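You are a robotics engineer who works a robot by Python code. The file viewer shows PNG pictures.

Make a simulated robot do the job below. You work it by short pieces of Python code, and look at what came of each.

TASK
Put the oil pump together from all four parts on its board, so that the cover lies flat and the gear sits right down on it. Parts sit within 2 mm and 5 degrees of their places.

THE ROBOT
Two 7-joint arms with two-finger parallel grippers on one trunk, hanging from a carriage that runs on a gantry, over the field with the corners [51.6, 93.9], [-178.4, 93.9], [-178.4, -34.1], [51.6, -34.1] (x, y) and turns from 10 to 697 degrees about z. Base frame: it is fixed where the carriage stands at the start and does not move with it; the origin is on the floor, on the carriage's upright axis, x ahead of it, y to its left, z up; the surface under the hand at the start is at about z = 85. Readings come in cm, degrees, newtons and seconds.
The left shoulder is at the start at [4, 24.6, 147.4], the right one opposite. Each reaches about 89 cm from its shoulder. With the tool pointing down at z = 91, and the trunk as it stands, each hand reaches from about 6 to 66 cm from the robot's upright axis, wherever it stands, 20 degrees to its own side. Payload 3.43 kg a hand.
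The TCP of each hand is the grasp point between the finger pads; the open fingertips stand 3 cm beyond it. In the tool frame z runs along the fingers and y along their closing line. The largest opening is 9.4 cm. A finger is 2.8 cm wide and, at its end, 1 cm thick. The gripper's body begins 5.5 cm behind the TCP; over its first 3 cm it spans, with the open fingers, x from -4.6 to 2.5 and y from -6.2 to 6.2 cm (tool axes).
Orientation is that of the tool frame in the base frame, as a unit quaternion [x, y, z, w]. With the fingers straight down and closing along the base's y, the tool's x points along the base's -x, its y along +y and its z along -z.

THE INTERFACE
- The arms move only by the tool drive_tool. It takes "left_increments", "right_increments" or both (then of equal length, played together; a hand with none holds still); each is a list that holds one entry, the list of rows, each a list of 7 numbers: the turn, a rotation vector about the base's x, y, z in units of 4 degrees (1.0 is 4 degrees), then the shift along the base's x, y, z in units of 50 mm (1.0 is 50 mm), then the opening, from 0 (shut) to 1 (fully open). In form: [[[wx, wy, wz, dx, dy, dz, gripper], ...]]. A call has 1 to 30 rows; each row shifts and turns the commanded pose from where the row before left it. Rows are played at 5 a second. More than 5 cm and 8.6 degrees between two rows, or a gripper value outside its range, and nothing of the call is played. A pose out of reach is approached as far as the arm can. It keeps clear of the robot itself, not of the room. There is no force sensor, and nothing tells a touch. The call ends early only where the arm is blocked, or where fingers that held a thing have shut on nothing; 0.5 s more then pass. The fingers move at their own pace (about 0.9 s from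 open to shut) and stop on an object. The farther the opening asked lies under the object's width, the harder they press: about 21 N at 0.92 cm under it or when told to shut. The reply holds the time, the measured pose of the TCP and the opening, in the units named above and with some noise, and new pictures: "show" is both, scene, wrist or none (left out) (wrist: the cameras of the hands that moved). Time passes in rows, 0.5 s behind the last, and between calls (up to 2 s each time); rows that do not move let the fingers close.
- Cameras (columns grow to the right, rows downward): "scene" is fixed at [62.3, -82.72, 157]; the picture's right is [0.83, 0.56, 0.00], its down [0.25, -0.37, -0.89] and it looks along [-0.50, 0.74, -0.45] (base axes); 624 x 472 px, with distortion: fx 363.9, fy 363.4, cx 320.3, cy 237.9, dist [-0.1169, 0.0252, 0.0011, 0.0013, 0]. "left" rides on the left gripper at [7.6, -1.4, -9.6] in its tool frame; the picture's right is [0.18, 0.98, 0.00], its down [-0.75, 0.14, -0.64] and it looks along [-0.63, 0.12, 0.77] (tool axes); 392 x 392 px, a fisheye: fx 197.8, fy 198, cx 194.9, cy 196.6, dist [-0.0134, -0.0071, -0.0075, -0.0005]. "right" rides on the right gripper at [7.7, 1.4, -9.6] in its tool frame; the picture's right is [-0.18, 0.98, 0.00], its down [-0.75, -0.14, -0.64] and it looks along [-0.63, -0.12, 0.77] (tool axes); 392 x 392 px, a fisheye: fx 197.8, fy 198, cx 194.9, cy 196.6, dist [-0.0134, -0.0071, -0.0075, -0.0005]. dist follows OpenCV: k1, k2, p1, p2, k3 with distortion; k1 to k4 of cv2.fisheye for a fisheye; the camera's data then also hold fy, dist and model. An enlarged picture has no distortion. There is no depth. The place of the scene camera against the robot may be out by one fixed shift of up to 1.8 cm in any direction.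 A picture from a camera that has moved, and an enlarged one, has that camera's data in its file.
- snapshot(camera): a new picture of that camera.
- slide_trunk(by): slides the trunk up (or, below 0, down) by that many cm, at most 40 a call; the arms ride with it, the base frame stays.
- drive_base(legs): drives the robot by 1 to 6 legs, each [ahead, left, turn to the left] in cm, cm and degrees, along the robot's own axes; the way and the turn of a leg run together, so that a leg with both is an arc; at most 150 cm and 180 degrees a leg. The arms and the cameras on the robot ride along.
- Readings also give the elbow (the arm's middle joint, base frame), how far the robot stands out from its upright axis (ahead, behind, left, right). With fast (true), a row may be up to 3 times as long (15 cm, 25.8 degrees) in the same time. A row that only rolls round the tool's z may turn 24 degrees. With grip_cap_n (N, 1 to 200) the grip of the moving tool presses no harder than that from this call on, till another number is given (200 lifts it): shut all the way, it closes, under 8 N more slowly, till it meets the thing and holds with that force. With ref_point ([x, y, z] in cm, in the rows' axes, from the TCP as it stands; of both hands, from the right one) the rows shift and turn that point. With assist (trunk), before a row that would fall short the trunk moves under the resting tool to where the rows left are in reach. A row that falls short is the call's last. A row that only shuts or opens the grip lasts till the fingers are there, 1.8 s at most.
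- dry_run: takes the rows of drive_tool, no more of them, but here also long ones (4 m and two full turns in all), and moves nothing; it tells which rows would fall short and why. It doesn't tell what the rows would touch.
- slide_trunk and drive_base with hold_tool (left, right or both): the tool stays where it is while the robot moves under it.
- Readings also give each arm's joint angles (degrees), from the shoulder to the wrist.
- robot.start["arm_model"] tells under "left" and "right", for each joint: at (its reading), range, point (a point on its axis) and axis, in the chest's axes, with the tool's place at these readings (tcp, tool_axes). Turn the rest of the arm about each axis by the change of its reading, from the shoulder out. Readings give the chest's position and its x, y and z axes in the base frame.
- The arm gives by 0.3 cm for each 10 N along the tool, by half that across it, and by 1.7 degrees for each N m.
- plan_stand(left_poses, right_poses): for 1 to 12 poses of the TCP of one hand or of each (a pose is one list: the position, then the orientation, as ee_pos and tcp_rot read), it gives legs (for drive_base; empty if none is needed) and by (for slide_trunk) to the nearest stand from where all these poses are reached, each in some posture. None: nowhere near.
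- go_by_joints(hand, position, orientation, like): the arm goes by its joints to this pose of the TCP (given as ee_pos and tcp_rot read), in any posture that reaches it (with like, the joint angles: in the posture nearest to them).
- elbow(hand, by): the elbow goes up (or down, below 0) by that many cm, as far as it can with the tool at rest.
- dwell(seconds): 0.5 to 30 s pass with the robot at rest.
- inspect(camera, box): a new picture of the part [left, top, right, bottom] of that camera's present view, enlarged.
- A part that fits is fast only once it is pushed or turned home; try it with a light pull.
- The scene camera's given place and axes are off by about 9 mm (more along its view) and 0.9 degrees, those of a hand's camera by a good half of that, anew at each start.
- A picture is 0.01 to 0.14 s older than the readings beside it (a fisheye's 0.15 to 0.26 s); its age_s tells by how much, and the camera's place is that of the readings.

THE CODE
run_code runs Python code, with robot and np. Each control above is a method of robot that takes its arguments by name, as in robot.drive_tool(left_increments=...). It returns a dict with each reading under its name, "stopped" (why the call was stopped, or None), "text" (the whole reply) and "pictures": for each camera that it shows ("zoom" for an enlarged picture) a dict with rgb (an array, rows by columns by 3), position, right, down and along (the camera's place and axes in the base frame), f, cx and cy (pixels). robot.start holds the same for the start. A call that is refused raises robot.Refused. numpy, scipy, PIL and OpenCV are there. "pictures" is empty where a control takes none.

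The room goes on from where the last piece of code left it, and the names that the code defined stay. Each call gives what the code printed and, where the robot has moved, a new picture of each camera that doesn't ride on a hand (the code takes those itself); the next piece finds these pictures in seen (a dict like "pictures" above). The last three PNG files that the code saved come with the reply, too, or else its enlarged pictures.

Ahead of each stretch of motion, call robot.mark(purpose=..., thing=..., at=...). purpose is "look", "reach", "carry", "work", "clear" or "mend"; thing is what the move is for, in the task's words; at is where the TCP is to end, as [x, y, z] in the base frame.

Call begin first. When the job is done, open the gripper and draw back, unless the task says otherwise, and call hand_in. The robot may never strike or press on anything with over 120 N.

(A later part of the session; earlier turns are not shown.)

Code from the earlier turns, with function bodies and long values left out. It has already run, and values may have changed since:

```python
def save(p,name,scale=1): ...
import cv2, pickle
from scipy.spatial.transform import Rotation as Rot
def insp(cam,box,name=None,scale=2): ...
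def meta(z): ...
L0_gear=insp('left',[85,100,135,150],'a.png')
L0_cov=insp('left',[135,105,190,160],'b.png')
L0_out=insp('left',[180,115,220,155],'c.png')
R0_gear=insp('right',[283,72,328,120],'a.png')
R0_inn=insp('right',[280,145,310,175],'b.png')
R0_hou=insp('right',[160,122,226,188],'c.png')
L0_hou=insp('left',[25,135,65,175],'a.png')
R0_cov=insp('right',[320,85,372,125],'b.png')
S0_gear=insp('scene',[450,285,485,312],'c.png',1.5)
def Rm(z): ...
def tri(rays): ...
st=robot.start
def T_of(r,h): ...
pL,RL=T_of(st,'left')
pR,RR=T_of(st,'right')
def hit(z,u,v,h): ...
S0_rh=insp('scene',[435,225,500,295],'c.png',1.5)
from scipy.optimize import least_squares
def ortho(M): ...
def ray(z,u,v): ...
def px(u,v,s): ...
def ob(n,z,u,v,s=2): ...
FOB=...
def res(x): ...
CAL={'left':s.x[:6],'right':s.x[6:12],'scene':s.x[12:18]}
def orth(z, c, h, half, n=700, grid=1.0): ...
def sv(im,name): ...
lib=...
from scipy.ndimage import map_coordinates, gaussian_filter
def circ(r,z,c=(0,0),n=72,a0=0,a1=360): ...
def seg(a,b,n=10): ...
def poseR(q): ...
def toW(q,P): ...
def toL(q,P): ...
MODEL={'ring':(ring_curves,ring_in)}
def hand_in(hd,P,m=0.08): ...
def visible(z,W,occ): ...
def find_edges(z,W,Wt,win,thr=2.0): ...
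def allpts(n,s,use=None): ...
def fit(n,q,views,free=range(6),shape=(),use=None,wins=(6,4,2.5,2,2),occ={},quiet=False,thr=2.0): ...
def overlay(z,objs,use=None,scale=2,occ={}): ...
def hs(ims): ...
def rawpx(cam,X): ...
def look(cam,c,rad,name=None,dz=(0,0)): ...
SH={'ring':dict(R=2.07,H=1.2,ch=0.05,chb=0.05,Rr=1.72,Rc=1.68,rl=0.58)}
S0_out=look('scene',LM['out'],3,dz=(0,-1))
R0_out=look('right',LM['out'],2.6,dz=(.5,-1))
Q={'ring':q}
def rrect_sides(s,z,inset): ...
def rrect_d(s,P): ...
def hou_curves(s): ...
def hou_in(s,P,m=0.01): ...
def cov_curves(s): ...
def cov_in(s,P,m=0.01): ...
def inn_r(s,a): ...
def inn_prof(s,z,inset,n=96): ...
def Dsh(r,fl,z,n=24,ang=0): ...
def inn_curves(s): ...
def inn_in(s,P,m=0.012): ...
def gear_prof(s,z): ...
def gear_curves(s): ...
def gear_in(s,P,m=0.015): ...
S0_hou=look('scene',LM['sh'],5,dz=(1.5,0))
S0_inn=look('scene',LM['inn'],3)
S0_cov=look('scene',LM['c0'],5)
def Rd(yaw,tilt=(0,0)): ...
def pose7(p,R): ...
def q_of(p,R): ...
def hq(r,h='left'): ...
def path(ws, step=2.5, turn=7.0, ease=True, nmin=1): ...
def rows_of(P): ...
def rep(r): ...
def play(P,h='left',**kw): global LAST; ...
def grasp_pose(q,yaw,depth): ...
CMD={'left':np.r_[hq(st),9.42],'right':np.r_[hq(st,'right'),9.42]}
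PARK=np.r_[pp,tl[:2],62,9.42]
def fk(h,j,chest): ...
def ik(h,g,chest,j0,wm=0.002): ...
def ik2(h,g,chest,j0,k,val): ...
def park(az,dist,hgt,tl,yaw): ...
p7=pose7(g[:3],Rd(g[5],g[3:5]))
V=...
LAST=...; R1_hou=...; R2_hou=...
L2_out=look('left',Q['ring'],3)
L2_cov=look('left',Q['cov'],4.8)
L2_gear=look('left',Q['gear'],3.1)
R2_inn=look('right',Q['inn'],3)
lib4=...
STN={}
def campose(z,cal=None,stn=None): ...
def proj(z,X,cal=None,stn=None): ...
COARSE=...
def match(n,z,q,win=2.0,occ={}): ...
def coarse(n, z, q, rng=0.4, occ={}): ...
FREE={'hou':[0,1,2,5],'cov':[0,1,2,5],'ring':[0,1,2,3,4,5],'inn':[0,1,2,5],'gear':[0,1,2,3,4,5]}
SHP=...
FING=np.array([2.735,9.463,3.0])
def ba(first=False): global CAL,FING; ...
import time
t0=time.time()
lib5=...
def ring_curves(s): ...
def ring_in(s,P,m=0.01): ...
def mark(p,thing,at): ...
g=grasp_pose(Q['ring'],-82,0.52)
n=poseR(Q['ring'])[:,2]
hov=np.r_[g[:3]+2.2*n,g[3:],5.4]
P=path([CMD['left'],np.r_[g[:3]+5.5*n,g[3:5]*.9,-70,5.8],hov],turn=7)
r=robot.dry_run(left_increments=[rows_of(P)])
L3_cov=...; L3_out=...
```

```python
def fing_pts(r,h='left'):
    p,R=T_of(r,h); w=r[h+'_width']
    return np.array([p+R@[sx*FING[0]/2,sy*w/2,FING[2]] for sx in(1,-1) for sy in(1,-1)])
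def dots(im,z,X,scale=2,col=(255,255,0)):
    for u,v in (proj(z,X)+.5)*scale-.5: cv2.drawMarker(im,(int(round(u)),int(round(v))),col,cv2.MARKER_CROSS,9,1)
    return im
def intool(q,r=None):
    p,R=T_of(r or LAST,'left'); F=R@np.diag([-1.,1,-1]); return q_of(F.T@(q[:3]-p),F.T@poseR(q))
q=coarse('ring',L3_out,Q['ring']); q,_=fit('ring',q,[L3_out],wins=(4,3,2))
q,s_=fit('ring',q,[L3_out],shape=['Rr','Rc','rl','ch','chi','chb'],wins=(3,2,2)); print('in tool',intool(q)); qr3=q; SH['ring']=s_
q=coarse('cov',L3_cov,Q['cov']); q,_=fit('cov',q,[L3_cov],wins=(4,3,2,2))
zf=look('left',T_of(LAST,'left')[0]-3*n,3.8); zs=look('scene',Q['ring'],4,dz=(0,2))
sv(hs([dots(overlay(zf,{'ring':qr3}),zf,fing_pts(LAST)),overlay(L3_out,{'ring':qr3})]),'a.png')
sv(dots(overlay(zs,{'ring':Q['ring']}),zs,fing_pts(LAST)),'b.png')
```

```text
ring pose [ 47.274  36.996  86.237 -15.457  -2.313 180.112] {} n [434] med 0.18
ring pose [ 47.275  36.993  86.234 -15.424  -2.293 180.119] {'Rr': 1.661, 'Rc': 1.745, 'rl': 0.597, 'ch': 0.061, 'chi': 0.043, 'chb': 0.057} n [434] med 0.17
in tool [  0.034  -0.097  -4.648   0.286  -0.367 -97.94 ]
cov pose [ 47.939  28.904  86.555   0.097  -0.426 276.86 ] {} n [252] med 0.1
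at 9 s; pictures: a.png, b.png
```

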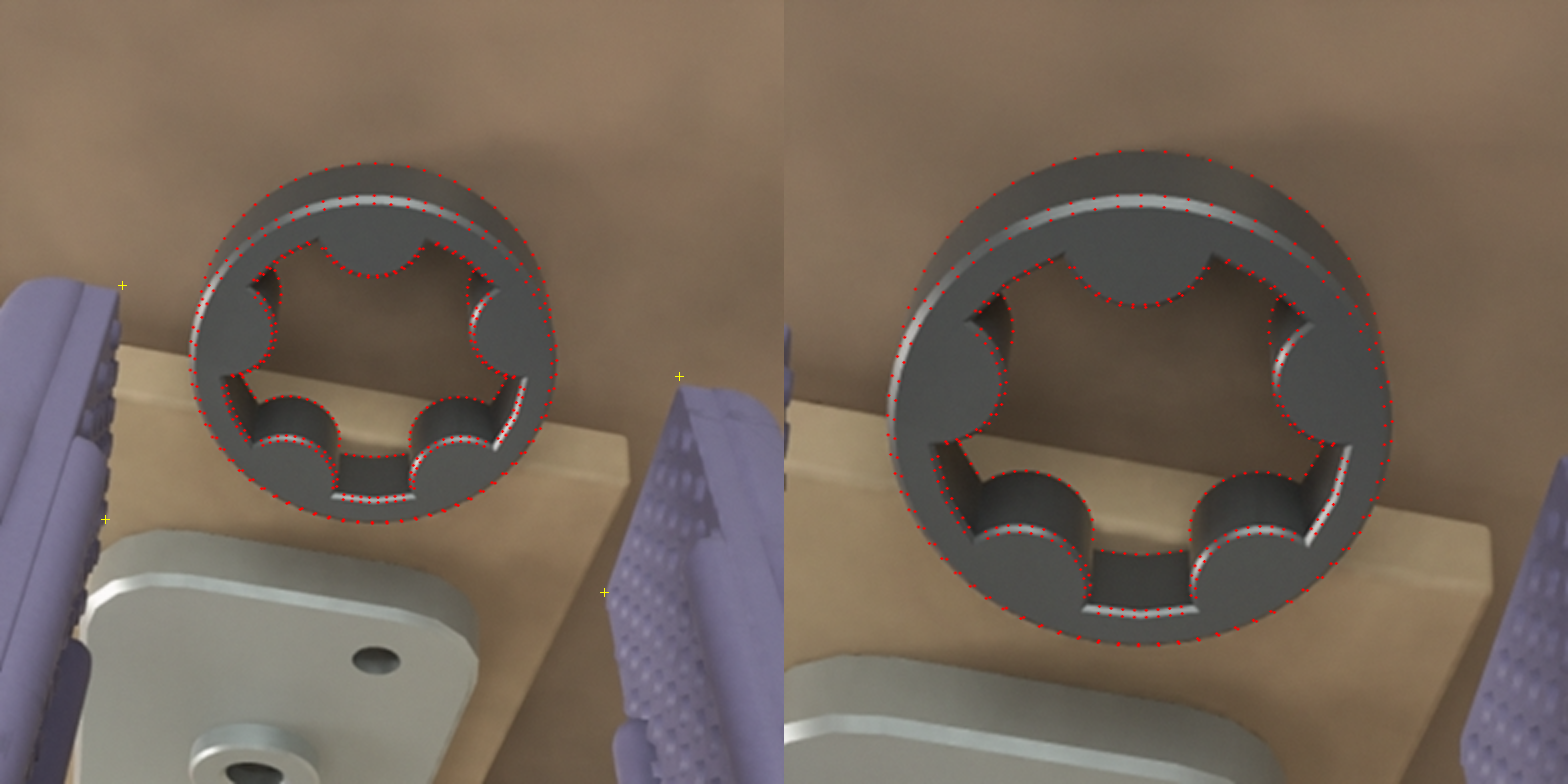

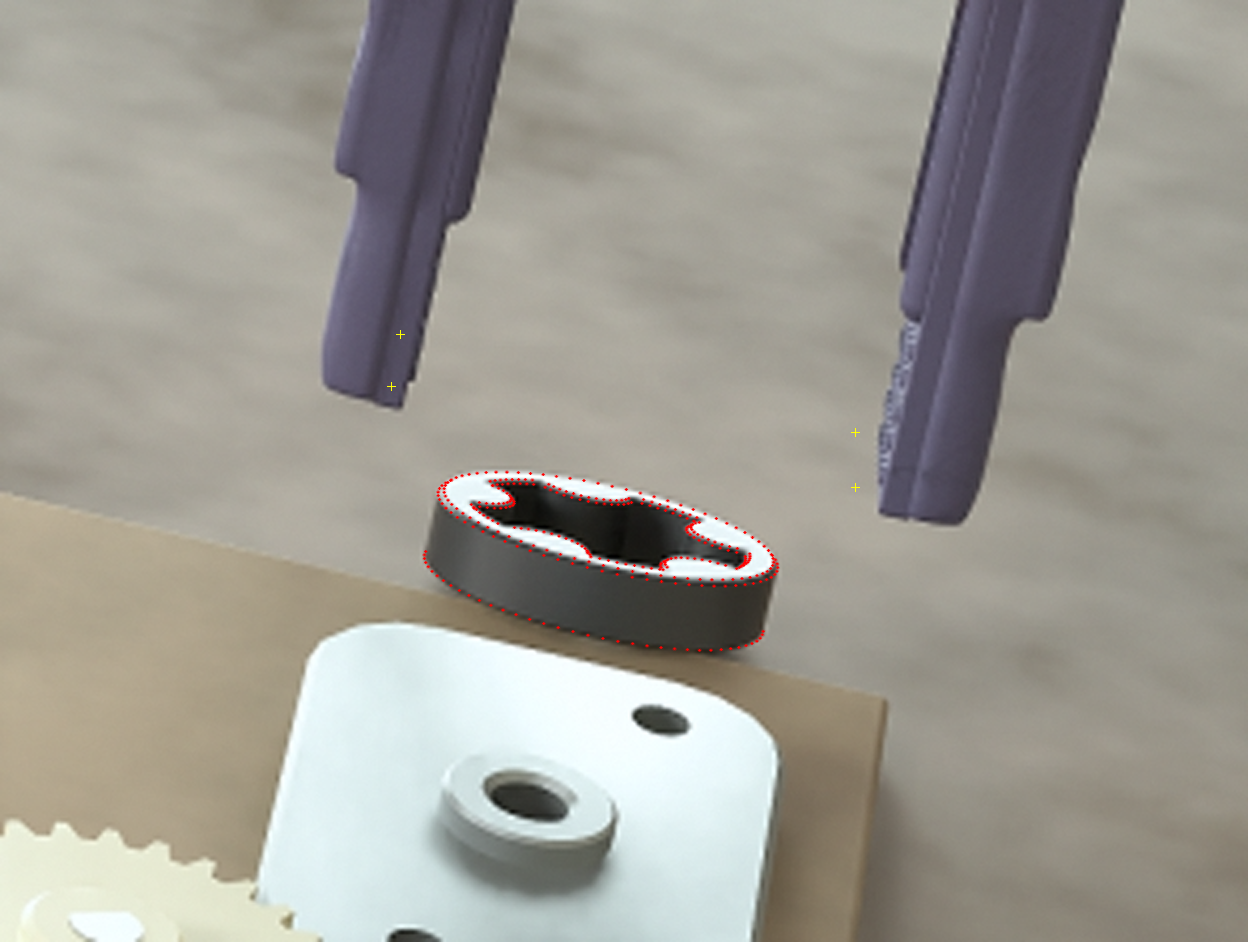

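```python
print(proj(zs,fing_pts(LAST))*2)
for z,*_ in FOB: z['t']=0.0; z['hands']={h:(*T_of(st,h),9.42) for h in('left','right')}
FOB2=[(z,z['cam'],uv,sx,sy) for z,uv,sx,sy in FOB]+[(zf,'left',px(119,291,2),1,-1),(zf,'left',px(682,385,2),1,1),(zf,'left',px(607,596,2),-1,1),(zs,'left',px(402,409,2),-1,-1),(zs,'left',px(878,515,2),-1,1)]
src=lib4[lib4.index('def ba('):]
src=src.replace('''        for z,uv,sx,sy in FOB:
            p,R=(pL,RL) if z['cam']=='left' else (pR,RR)
            out.append((proj(z,p+R@[sx*w/2,sy*g/2,zt],cal,{})[0]-uv)/2.0)''','''        for z,h,uv,sx,sy in FOB2:
            p,R,ww=z['hands'][h]
            out.append((proj(z,p+R@[sx*w/2,sy*(g-9.42+ww)/2,zt],cal,{})[0]-uv)/2.0)''').replace('(g-9.45)/.12','(g-9.58)/.15').replace('(w-2.75)/.1','(w-2.8)/.06').replace('[.4,.4,.6,.5,.5,.5]','[.4,.4,.9,.5,.5,.5]')
exec(src)
V['ring'].append(L3_out);V['cov'].append(L3_cov)
ba();ba()
print(intool(Q['ring']))
sv(dots(overlay(zs,{'ring':Q['ring']}),zs,fing_pts(LAST)),'b.png')
sv(dots(overlay(S0_rh,{}),S0_rh,fing_pts(st,'right')),'a.png')
```

```text
[[854.447 431.388]
 [399.383 333.456]
 [854.626 486.341]
 [390.79  385.578]]
cal [ 0.049 -0.108 -0.912  0.202 -0.447  0.032  0.517 -0.066  0.41   0.089
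 -0.331 -0.713 -2.335 -0.436 -0.268 -0.137 -0.294  0.498  2.793  9.595
  3.158] 
sd [0.025 0.045 0.064 0.065 0.071 0.056 0.023 0.045 0.065 0.06  0.06  0.064
 0.121 0.131 0.194 0.054 0.052 0.075 0.022 0.03  0.059]
('left', 0.0) [-0.02  -0.038  0.017  0.025 -0.036 -0.015]
('left', 5.1) [ 0.066 -0.054 -0.054  0.077  0.041  0.101]
('left', 8.6) [ 0.012  0.033  0.007 -0.046  0.038 -0.074]
('right', 0.0) [-0.036 -0.002 -0.014  0.053 -0.012  0.05 ]
('right', 2.9) [-0.013  0.046  0.029 -0.111 -0.027 -0.014]
('right', 5.1) [-0.     0.008  0.014  0.019 -0.013 -0.006]
hou [54.697 -1.513 90.039  0.     0.    72.361] sd [0.031 0.032 0.056 0.104] {'a': 4.214, 'b': 2.812, 'e': 0.241, 'Rp': 2.09, 'D': 1.003, 'kr0': 0.894, 'kr1': 1.492, 'ka0': 28.599, 'ka1': 143.247, 'kx': 0.101, 'hd': 0.69, 'ch': 0.059, 'chp': 0.095, 'rh': 0.444, 'chh': 0.087, 'rdt': 0.181, 'rd': 0.305, 'chd': 0.105, 'd1x': -3.104, 'd1y': 1.3, 'd2x': 3.312, 'd2y': -0.905}
cov [ 47.968  29.05   86.659   0.      0.    277.139] sd [0.021 0.024 0.057 0.108] {'a': 4.206, 'b': 2.803, 'H': 0.844, 'rd': 0.327, 'd1x': -3.097, 'd1y': 1.297, 'd2x': 3.296, 'd2y': -0.901, 'hb': 0.399, 'rb': 0.999, 'rh': 0.44, 'ch': 0.126, 'chh': 0.115, 'chb': 0.067}
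ring [ 47.257  37.151  86.331 -15.29   -2.079 180.359] sd [0.023 0.029 0.058 0.102 0.122 0.119] {'R': 2.051, 'H': 0.983, 'Rr': 1.664, 'Rc': 1.752, 'rl': 0.602, 'ch': 0.063, 'chb': 0.055, 'chi': 0.044}
inn [60.865 19.131 85.834  0.     0.    51.053] sd [0.029 0.036 0.06  0.453] {'r0': 1.117, 'r1': 0.244, 'r2': 0.007, 'r3': -0.013, 'H': 0.997, 'rh': 0.434, 'fl': 0.272, 'da': 0.252}
gear [ 45.033  18.806  89.655   0.12    0.06  124.981] sd [0.021 0.022 0.057 0.121 0.114 1.161] {'ph': 0.627, 'Rt': 2.705, 'Rr': 2.379, 'wt': 0.067, 'H': 0.911, 'rb': 0.884, 'hb': 0.417, 'rs': 0.403, 'fl': 0.236}
[('hou', 'r', 392, 0.09), ('hou', 'l', 288, 0.14), ('hou', 's', 352, 0.2), ('hou', 'r', 362, 0.13), ('hou', 'r', 302, 0.08), ('cov', 'l', 328, 0.15), ('cov', 'r', 238, 0.2), ('cov', 's', 273, 0.24), ('cov', 'l', 228, 0.13), ('cov', 'l', 234, 0.17), ('ring', 'l', 280, 0.21), ('ring', 'r', 248, 0.19), ('ring', 's', 214, 0.27), ('ring', 'l', 296, 0.13), ('ring', 'l', 358, 0.15), ('inn', 'r', 92, 0.19), ('inn', 's', 165, 0.44), ('inn', 'r', 192, 0.22), ('gear', 'l', 264, 0.15), ('gear', 'r', 282, 0.11), ('gear', 's', 292, 0.36), ('gear', 'l', 273, 0.17)]
cal [ 0.047 -0.106 -0.914  0.204 -0.443  0.036  0.516 -0.065  0.41   0.09
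 -0.327 -0.712 -2.331 -0.429 -0.27  -0.133 -0.295  0.5    2.794  9.595
  3.157] 
sd [0.025 0.045 0.064 0.065 0.071 0.056 0.023 0.045 0.065 0.06  0.059 0.064
 0.12  0.13  0.192 0.054 0.052 0.074 0.022 0.03  0.059]
('left', 0.0) [-0.02  -0.037  0.017  0.025 -0.037 -0.016]
('left', 5.1) [ 0.066 -0.054 -0.055  0.076  0.042  0.101]
('left', 8.6) [ 0.012  0.033  0.007 -0.046  0.038 -0.073]
('right', 0.0) [-0.037 -0.003 -0.014  0.052 -0.014  0.051]
('right', 2.9) [-0.014  0.046  0.029 -0.111 -0.028 -0.014]
('right', 5.1) [-0.001  0.009  0.014  0.02  -0.012 -0.007]
hou [54.696 -1.513 90.037  0.     0.    72.363] sd [0.031 0.032 0.056 0.104] {'a': 4.214, 'b': 2.812, 'e': 0.241, 'Rp': 2.09, 'D': 1.003, 'kr0': 0.894, 'kr1': 1.492, 'ka0': 28.603, 'ka1': 143.251, 'kx': 0.101, 'hd': 0.69, 'ch': 0.059, 'chp': 0.095, 'rh': 0.443, 'chh': 0.087, 'rdt': 0.181, 'rd': 0.306, 'chd': 0.105, 'd1x': -3.104, 'd1y': 1.3, 'd2x': 3.313, 'd2y': -0.905}
cov [ 47.968  29.051  86.66    0.      0.    277.134] sd [0.021 0.024 0.057 0.109] {'a': 4.205, 'b': 2.803, 'H': 0.844, 'rd': 0.327, 'd1x': -3.098, 'd1y': 1.297, 'd2x': 3.296, 'd2y': -0.901, 'hb': 0.399, 'rb': 0.999, 'rh': 0.44, 'ch': 0.126, 'chh': 0.115, 'chb': 0.067}
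ring [ 47.257  37.153  86.333 -15.288  -2.094 180.365] sd [0.023 0.029 0.058 0.102 0.122 0.12 ] {'R': 2.051, 'H': 0.983, 'Rr': 1.664, 'Rc': 1.751, 'rl': 0.601, 'ch': 0.063, 'chb': 0.057, 'chi': 0.044}
inn [60.864 19.135 85.83   0.     0.    51.076] sd [0.029 0.035 0.06  0.44 ] {'r0': 1.115, 'r1': 0.244, 'r2': 0.007, 'r3': -0.014, 'H': 0.997, 'rh': 0.434, 'fl': 0.272, 'da': 0.254}
gear [ 45.032  18.806  89.655   0.123   0.064 125.083] sd [0.021 0.022 0.057 0.121 0.114 1.159] {'ph': 0.525, 'Rt': 2.705, 'Rr': 2.379, 'wt': 0.067, 'H': 0.911, 'rb': 0.884, 'hb': 0.417, 'rs': 0.403, 'fl': 0.236}
[('hou', 'r', 391, 0.08), ('hou', 'l', 286, 0.14), ('hou', 's', 354, 0.2), ('hou', 'r', 363, 0.13), ('hou', 'r', 299, 0.08), ('cov', 'l', 325, 0.15), ('cov', 'r', 237, 0.2), ('cov', 's', 284, 0.24), ('cov', 'l', 226, 0.12), ('cov', 'l', 232, 0.17), ('ring', 'l', 281, 0.21), ('ring', 'r', 252, 0.19), ('ring', 's', 213, 0.27), ('ring', 'l', 288, 0.12), ('ring', 'l', 356, 0.15), ('inn', 'r', 110, 0.16), ('inn', 's', 164, 0.44), ('inn', 'r', 193, 0.22), ('gear', 'l', 264, 0.15), ('gear', 'r', 281, 0.1), ('gear', 's', 290, 0.35), ('gear', 'l', 274, 0.17)]
[ -0.095  -0.094  -4.511   0.11   -0.205 -97.669]
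at 9 s; pictures: b.png, a.png
```

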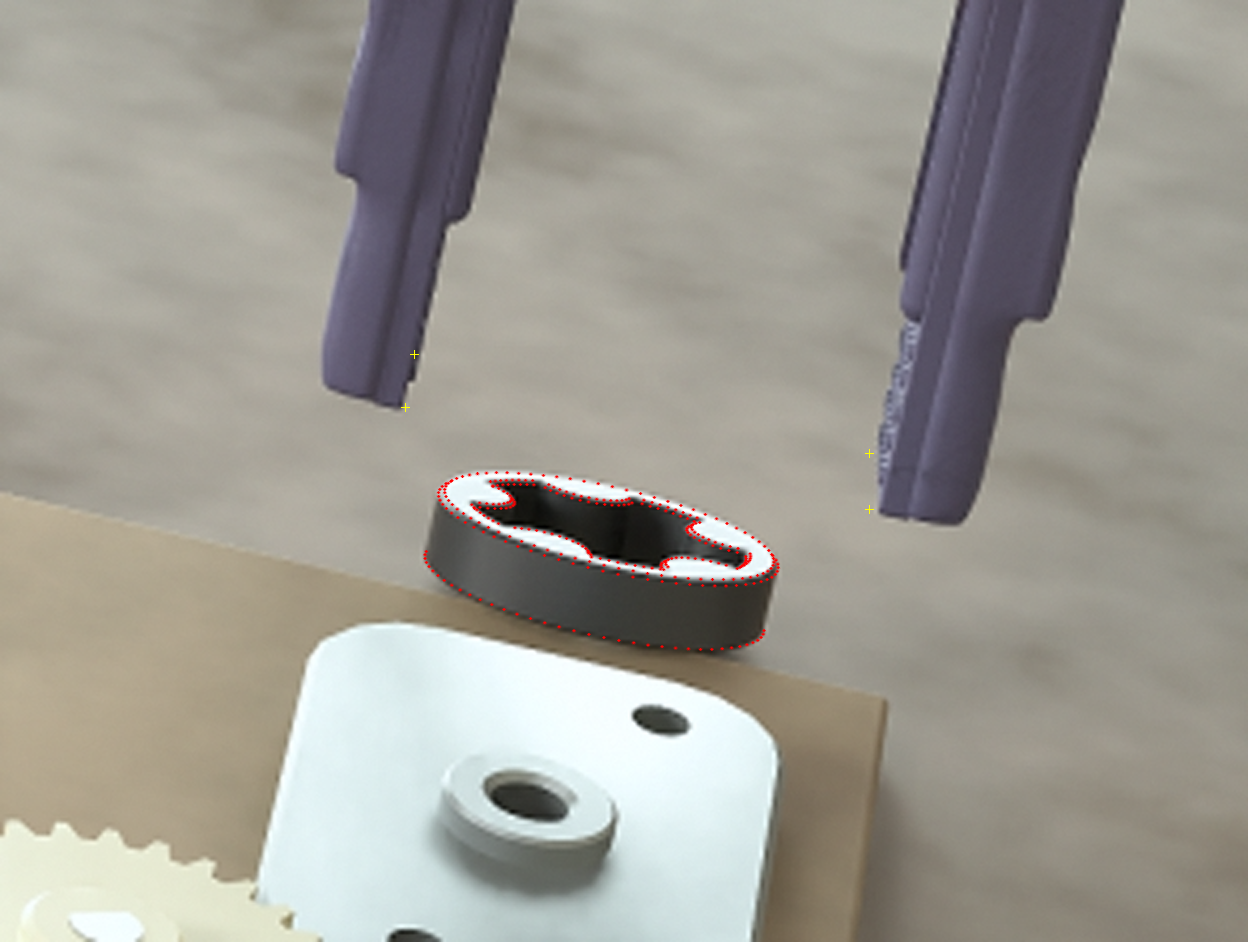

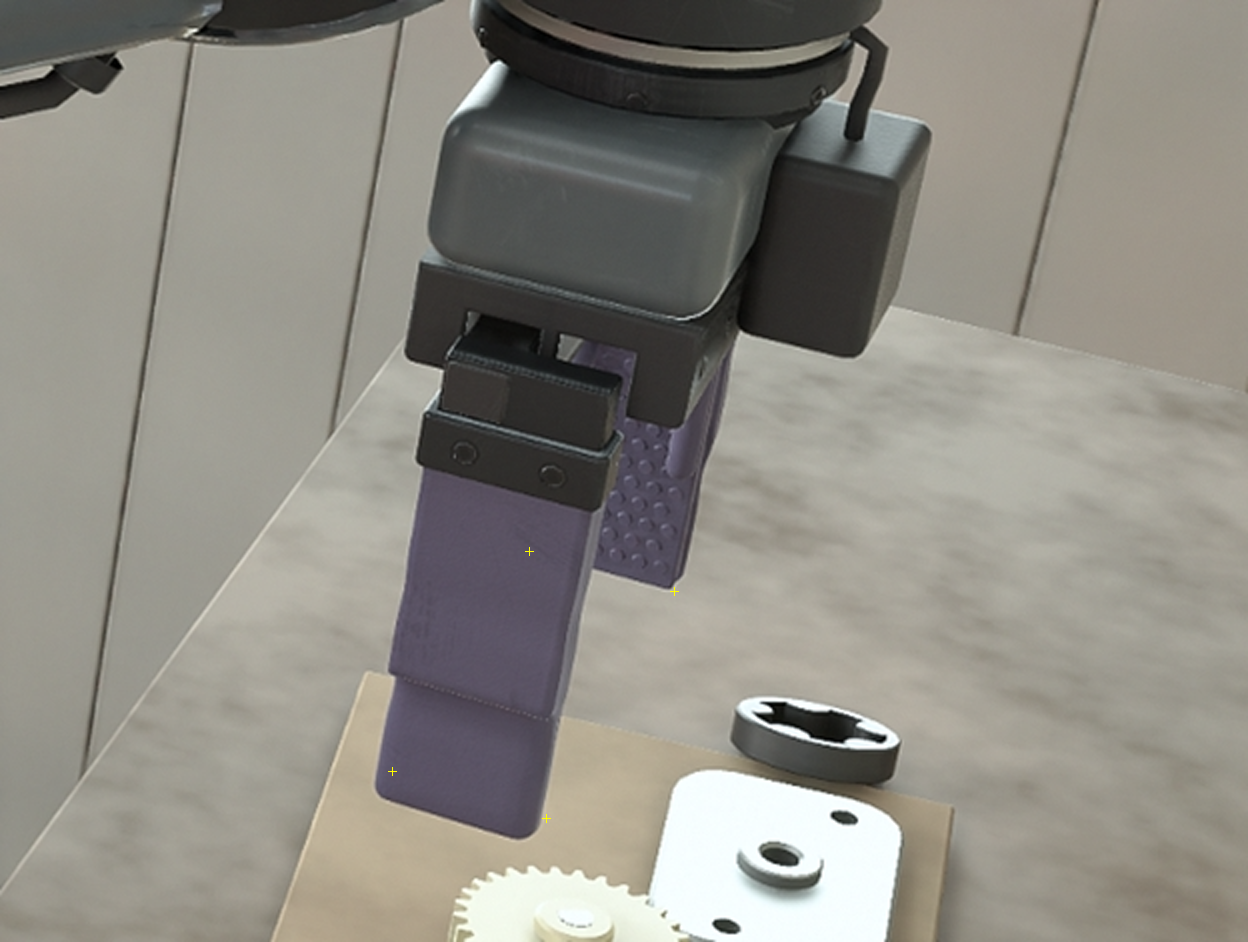

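```python
TIP=3.157
def grasp_pose(q,yaw,depth):
    n=poseR(q)[:,2]; return np.r_[q[:3]+n*(TIP-depth),q[3],q[4],yaw]
def fing_pts(r,h='left'):
    p,R=T_of(r,h); w=r[h+'_width']+FING[1]-9.42
    return np.array([p+R@[sx*FING[0]/2,sy*w/2,FING[2]] for sx in(1,-1) for sy in(1,-1)])
exec(lib[lib.index('def hand_in'):lib.index('TS=')].replace('<3+m','<3.16+m'))
g=grasp_pose(Q['ring'],-82,0.55); cur=np.r_[hq(LAST),5.4]; print(g)
P=path([cur,np.r_[g,5.4]],step=0.7)
P=np.vstack([P,P[-1],np.r_[g,3.2]])
mark('reach','outer rotor',g); play(P)
zl=look('left',Q['ring'],3.0); zs=look('scene',Q['ring'],4,dz=(0,2))
q,_=fit('ring',coarse('ring',zl,Q['ring']),[zl],wins=(5,3,2,2)); print('in tool',intool(q))
sv(dots(overlay(zl,{'ring':q}),zl,fing_pts(LAST)),'a.png'); sv(dots(overlay(zs,{'ring':q}),zs,fing_pts(LAST)),'b.png')
```

```text
[ 47.163  37.84   88.846 -15.288  -2.094 -82.   ]
stopped None t 10.6
left [ 47.21   37.82   88.86  -15.393  -2.323 -81.817] w 3.97 [79.4, 61.1, -109.7, 87.2, -51.9, 9.1, 34.6]
right [ 44.45  -15.08  101.75   19.733 -15.38   61.907] w 9.42 [60.0, 51.4, -67.0, 120.0, -72.2, -20.5, 85.8]
chest [0.06, -0.03, 133.25]
ring pose [ 47.276  37.188  86.452 -15.247  -2.42  180.23 ] {} n [403] med 0.17
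in tool [ -0.034  -0.03   -2.49    0.115   0.131 -97.968]
at 11 s; pictures: scene, a.png, b.png
```

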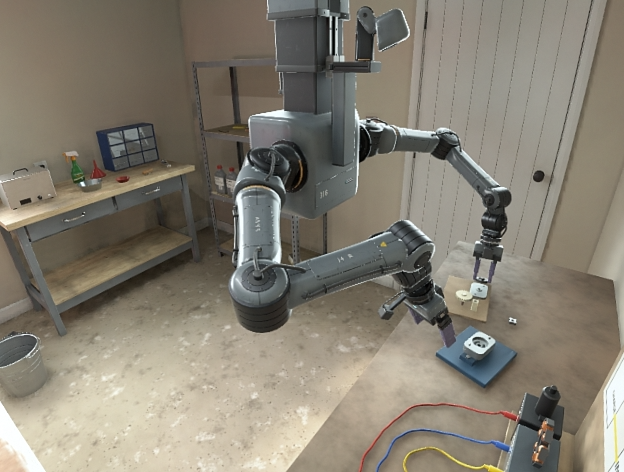

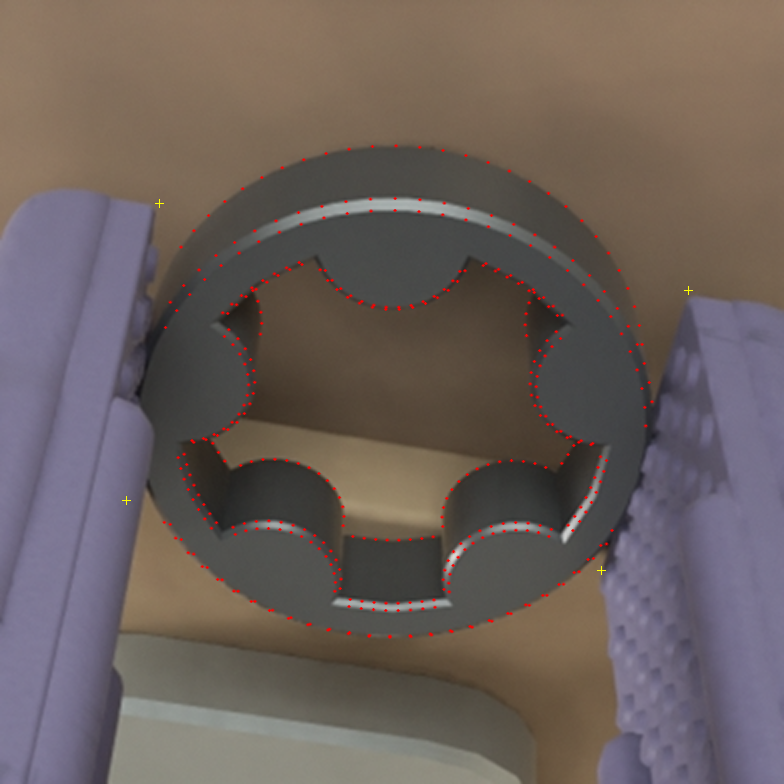

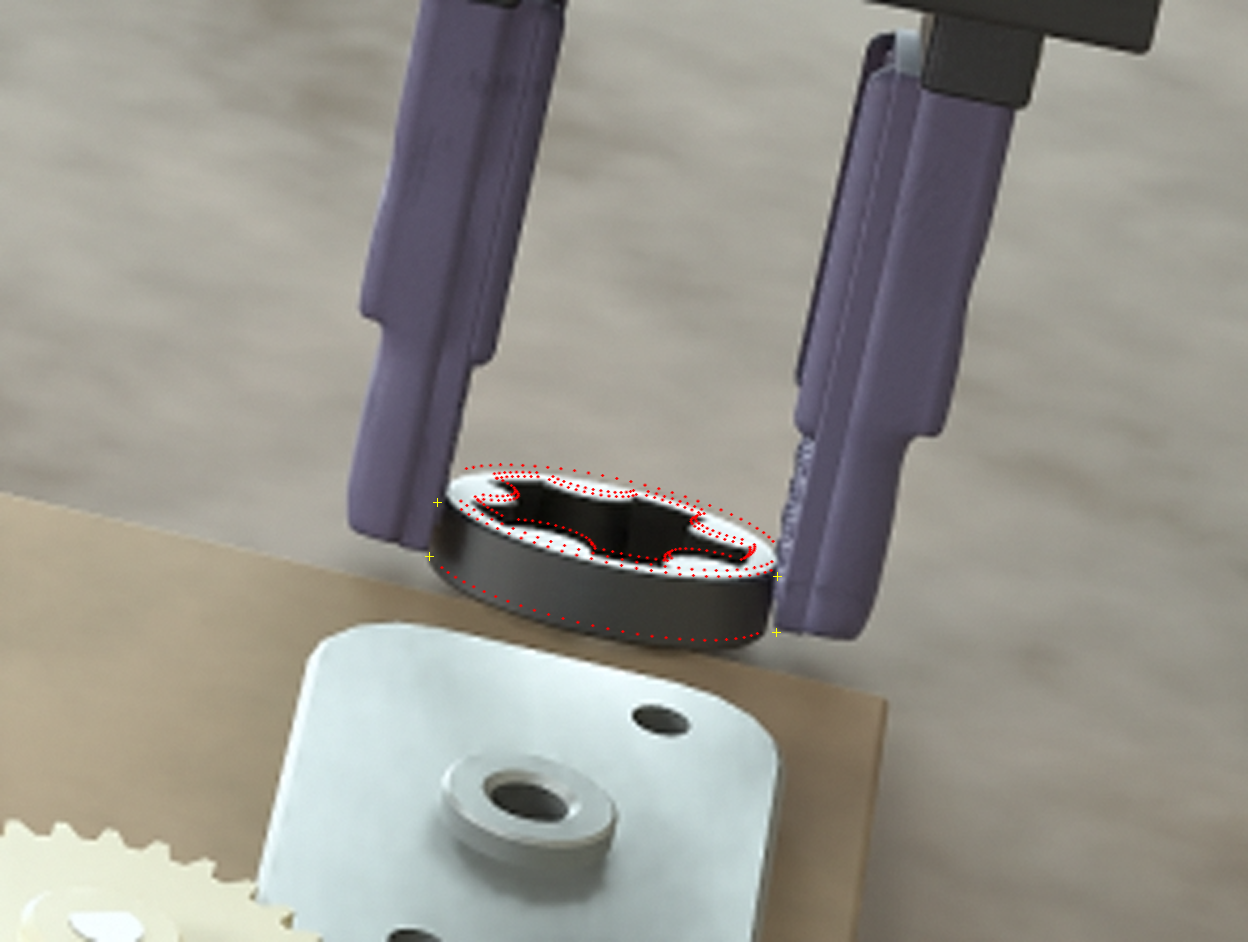

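```python
held=intool(q)
pc=toW(Q['hou'],np.array([[SH['hou']['e'],0,0]]))[0]; print(pc)
c=CMD['left']; o=3.2
end=np.r_[pc[0]+0.03,pc[1]-0.03,pc[2]+3.5+0.45,0,0,-82,o]
P=path([c,np.r_[c[:3]+2.0*n,c[3:6],o],[48.3,33,96.3,-9,-1.2,-82,o],[51.5,18,97.8,-3,-.4,-82,o],[pc[0]-.3,pc[1]+2,97.3,0,0,-82,o],end+[0,0,1.5,0,0,0,0],end],step=2.6)
r=robot.dry_run(left_increments=[rows_of(P)]); print(len(P),r['text'])
if 'short' not in r['text']:
    mark('carry','outer rotor',end-[0,0,.8,0,0,0,0]); play(P)
    zl=look('left',pc,5); zr=look('right',pc,5); zs=look('scene',pc,5,dz=(0,2))
    sv(hs([overlay(z,{'hou':Q['hou']}) for z in(zl,zr)]),'a.png')
```

```text
[54.769 -1.283 90.037]
23 every row is in reach
time_s: 12.0
left_ee_pos: [47.72, 35.35, 95.11]
left_tcp_rot: [0.652, 0.752, -0.066, 0.073]
left_width: 3.19
left_joint angles: [86.1, 60.7, -106.4, 94.8, -62.9, 5.0, 42.0]
left_elbow: [22.97, 52.59, 131.26]
right_ee_pos: [44.42, -15.06, 101.73]
right_tcp_rot: [-0.502, 0.837, 0.079, 0.202]
right_width: 9.42
right_joint angles: [60.0, 51.4, -67.0, 120.0, -72.2, -20.5, 85.8]
right_elbow: [25.1, -49.21, 122.76]
left joints allow a turn about the tool's z of: [220.0, -130.0]
trunk travel left (down, up): [-56.6, 21.5]
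robot x, y, heading: [0.09, 0.16, -0.2]
stands out: [52.8, 9.4, 60.2, 56.8]
chest position: [0.04, -0.02, 133.25]
chest axes: [[1.0, 0.0001, -0.0002], [-0.0001, 1.0, 0.0001], [0.0002, -0.0001, 1.0]]
stopped in row 5 (left hand): the held thing left the tool; the commanded pose is now the measured one
stopped stopped in row 5 (left hand): the held thing left the tool; the commanded pose is now the measured one t 12.0
left [ 47.72   35.35   95.11  -11.211  -1.368 -81.852] w 3.19 [86.1, 60.7, -106.4, 94.8, -62.9, 5.0, 42.0]
right [ 44.42  -15.06  101.73   19.831 -15.319  61.907] w 9.42 [60.0, 51.4, -67.0, 120.0, -72.2, -20.5, 85.8]
chest [0.04, -0.02, 133.25]
at 12 s; pictures: scene, a.png
```

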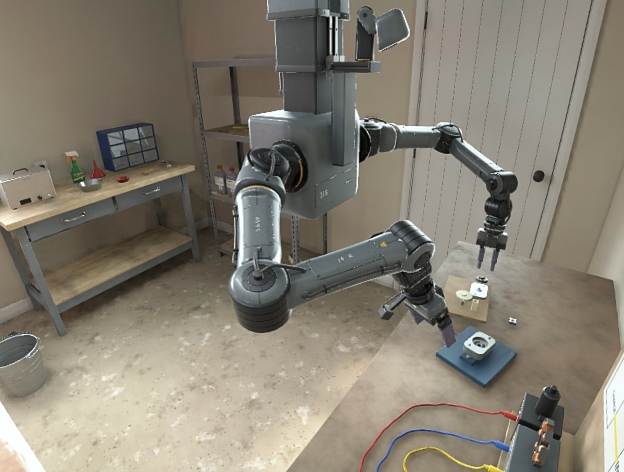

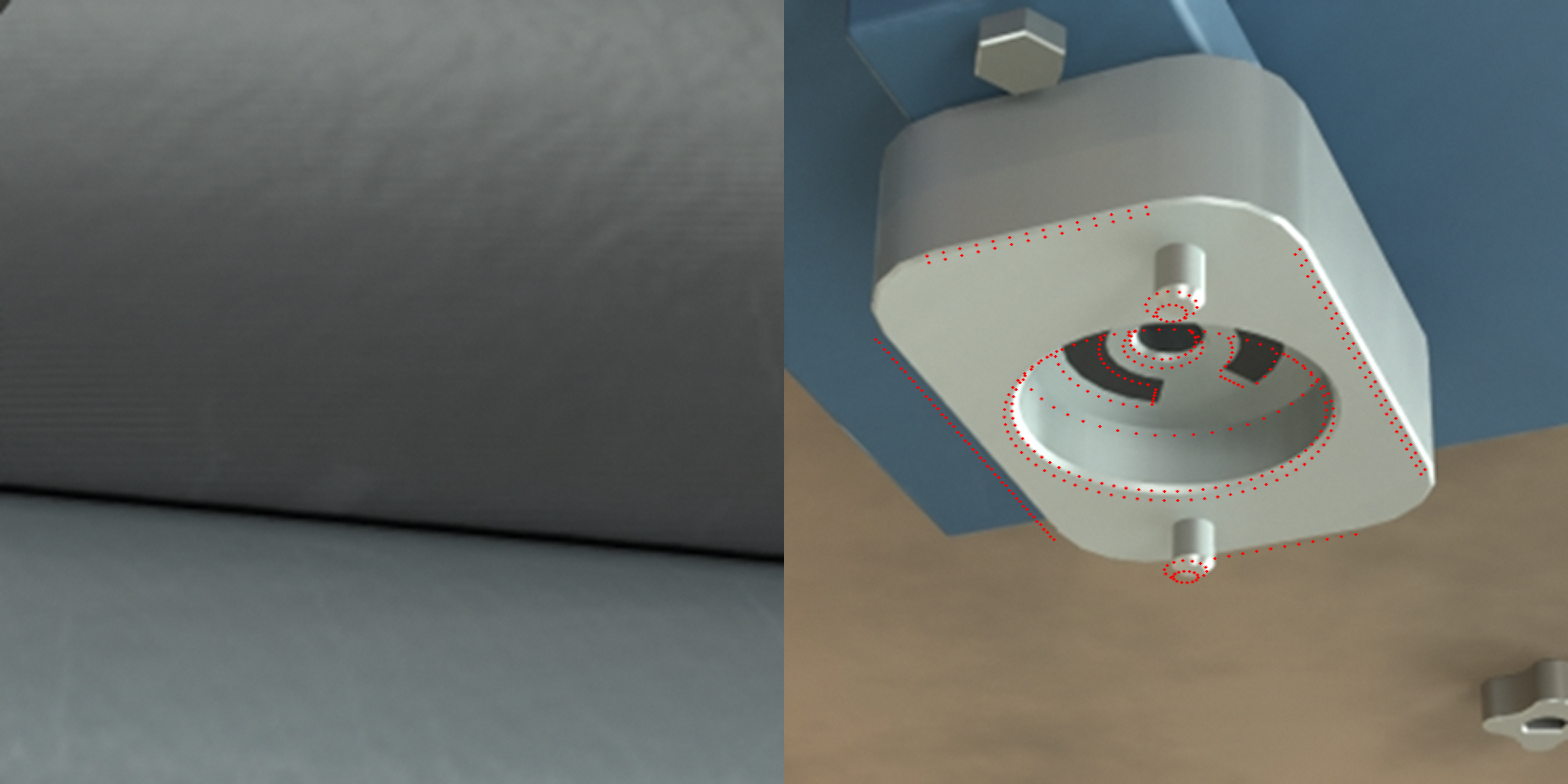

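```python
zl=look('left',Q['ring'],4.5); zs=look('scene',Q['ring'],6,dz=(0,2))
sv(hs([overlay(zl,{'ring':Q['ring']}),cv2.resize(robot.snapshot(camera='left')['pictures']['left']['rgb'],None,fx=2,fy=2)]),'a.png'); sv(overlay(zs,{'ring':Q['ring']}),'b.png')
```

```text
at 12 s; pictures: a.png, b.png
```

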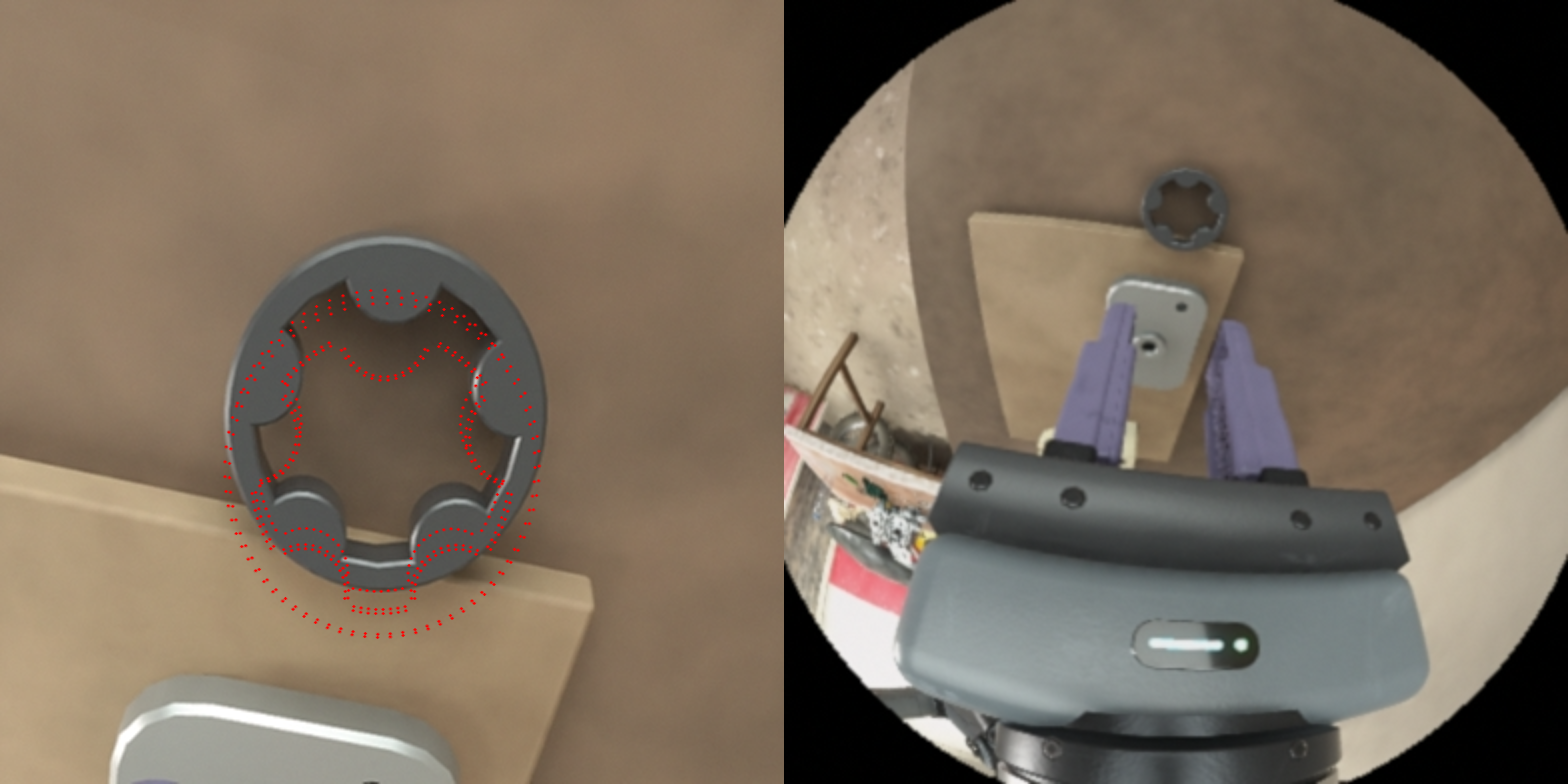

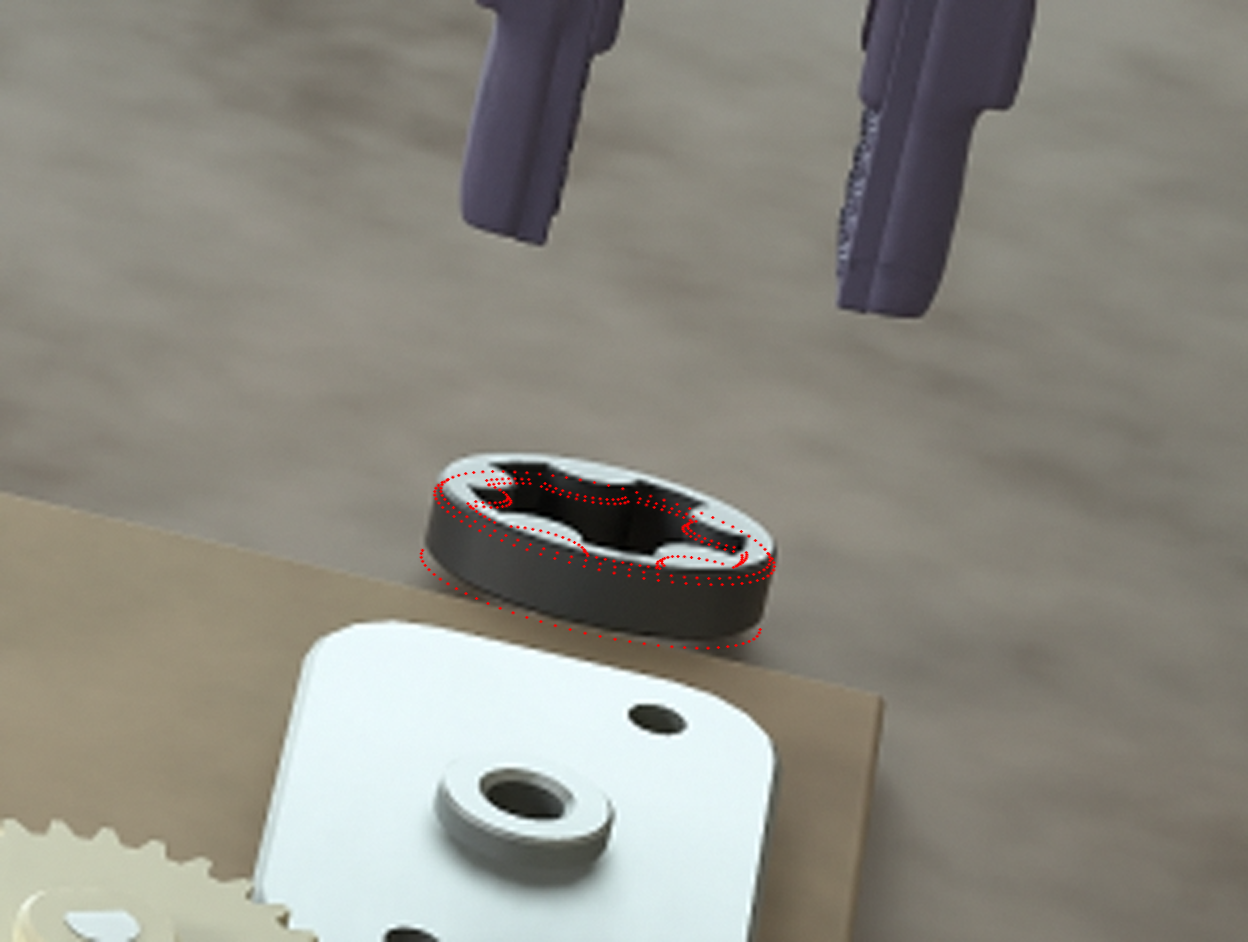

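```python
L4_cov=look('left',Q['cov'],4.8); V['cov'].append(L4_cov); ba()
q0=Q['ring']+[-.05,.55,-.05,1.5,0,0]
q,_=fit('ring',coarse('ring',zl,q0),[zl],wins=(5,3,2,2))
q,_=fit('ring',q,[zl,zs],wins=(5,3,2,2)); qring=q
sv(overlay(zl,{'ring':q}),'a.png'); sv(dots(overlay(zs,{'ring':q}),zs,fing_pts(LAST)),'b.png')
```

```text
cal [ 0.049 -0.113 -0.894  0.193 -0.424  0.029  0.514 -0.074  0.431  0.089
 -0.312 -0.719 -2.291 -0.388 -0.294 -0.122 -0.317  0.488  2.791  9.587
  3.163] 
sd [0.024 0.045 0.062 0.062 0.069 0.056 0.022 0.044 0.064 0.059 0.059 0.064
 0.119 0.129 0.191 0.054 0.052 0.074 0.022 0.03  0.059]
('left', 0.0) [-0.007 -0.043  0.007  0.04  -0.029 -0.02 ]
('left', 5.1) [ 0.079 -0.062 -0.063  0.092  0.054  0.1  ]
('left', 8.6) [ 0.007  0.003 -0.019 -0.032  0.041 -0.083]
('left', 12.0) [ 0.026  0.062  0.048 -0.061  0.017  0.02 ]
('right', 0.0) [-0.023 -0.007 -0.012  0.057 -0.003  0.047]
('right', 2.9) [-0.014  0.045  0.029 -0.108 -0.028 -0.014]
('right', 5.1) [-0.002  0.001  0.014  0.021 -0.012 -0.001]
hou [54.707 -1.49  90.005  0.     0.    72.382] sd [0.03  0.031 0.055 0.104] {'a': 4.215, 'b': 2.812, 'e': 0.241, 'Rp': 2.09, 'D': 1.003, 'kr0': 0.894, 'kr1': 1.492, 'ka0': 28.605, 'ka1': 143.255, 'kx': 0.101, 'hd': 0.69, 'ch': 0.059, 'chp': 0.095, 'rh': 0.444, 'chh': 0.087, 'rdt': 0.181, 'rd': 0.306, 'chd': 0.105, 'd1x': -3.104, 'd1y': 1.3, 'd2x': 3.313, 'd2y': -0.905}
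cov [ 47.963  29.078  86.634   0.      0.    277.216] sd [0.019 0.023 0.056 0.101] {'a': 4.208, 'b': 2.804, 'H': 0.846, 'rd': 0.328, 'd1x': -3.099, 'd1y': 1.299, 'd2x': 3.295, 'd2y': -0.904, 'hb': 0.399, 'rb': 0.999, 'rh': 0.441, 'ch': 0.125, 'chh': 0.115, 'chb': 0.066}
ring [ 47.248  37.181  86.309 -15.263  -2.102 180.393] sd [0.021 0.027 0.057 0.102 0.122 0.12 ] {'R': 2.051, 'H': 0.983, 'Rr': 1.664, 'Rc': 1.751, 'rl': 0.601, 'ch': 0.063, 'chb': 0.056, 'chi': 0.044}
inn [60.869 19.164 85.801  0.     0.    51.057] sd [0.027 0.034 0.059 0.438] {'r0': 1.116, 'r1': 0.244, 'r2': 0.008, 'r3': -0.013, 'H': 0.996, 'rh': 0.435, 'fl': 0.273, 'da': 0.292}
gear [ 45.032  18.83   89.627   0.134   0.066 125.196] sd [0.02  0.021 0.056 0.12  0.114 1.161] {'ph': 0.438, 'Rt': 2.705, 'Rr': 2.38, 'wt': 0.067, 'H': 0.911, 'rb': 0.884, 'hb': 0.417, 'rs': 0.403, 'fl': 0.236}
[('hou', 'r', 391, 0.08), ('hou', 'l', 287, 0.15), ('hou', 's', 354, 0.2), ('hou', 'r', 365, 0.12), ('hou', 'r', 300, 0.08), ('cov', 'l', 326, 0.16), ('cov', 'r', 237, 0.2), ('cov', 's', 283, 0.23), ('cov', 'l', 224, 0.13), ('cov', 'l', 232, 0.19), ('cov', 'l', 193, 0.18), ('ring', 'l', 281, 0.21), ('ring', 'r', 252, 0.19), ('ring', 's', 214, 0.26), ('ring', 'l', 288, 0.12), ('ring', 'l', 358, 0.15), ('inn', 'r', 104, 0.17), ('inn', 's', 164, 0.41), ('inn', 'r', 193, 0.21), ('gear', 'l', 264, 0.16), ('gear', 'r', 281, 0.09), ('gear', 's', 290, 0.34), ('gear', 'l', 274, 0.17)]
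ring pose [ 47.162  37.668  86.268 -13.465  -1.606 178.064] {} n [444] med 0.19
ring pose [ 47.17   37.659  86.245 -13.332  -1.354 178.028] {} n [444, 331] med 0.33
at 12 s; pictures: a.png, b.png
```

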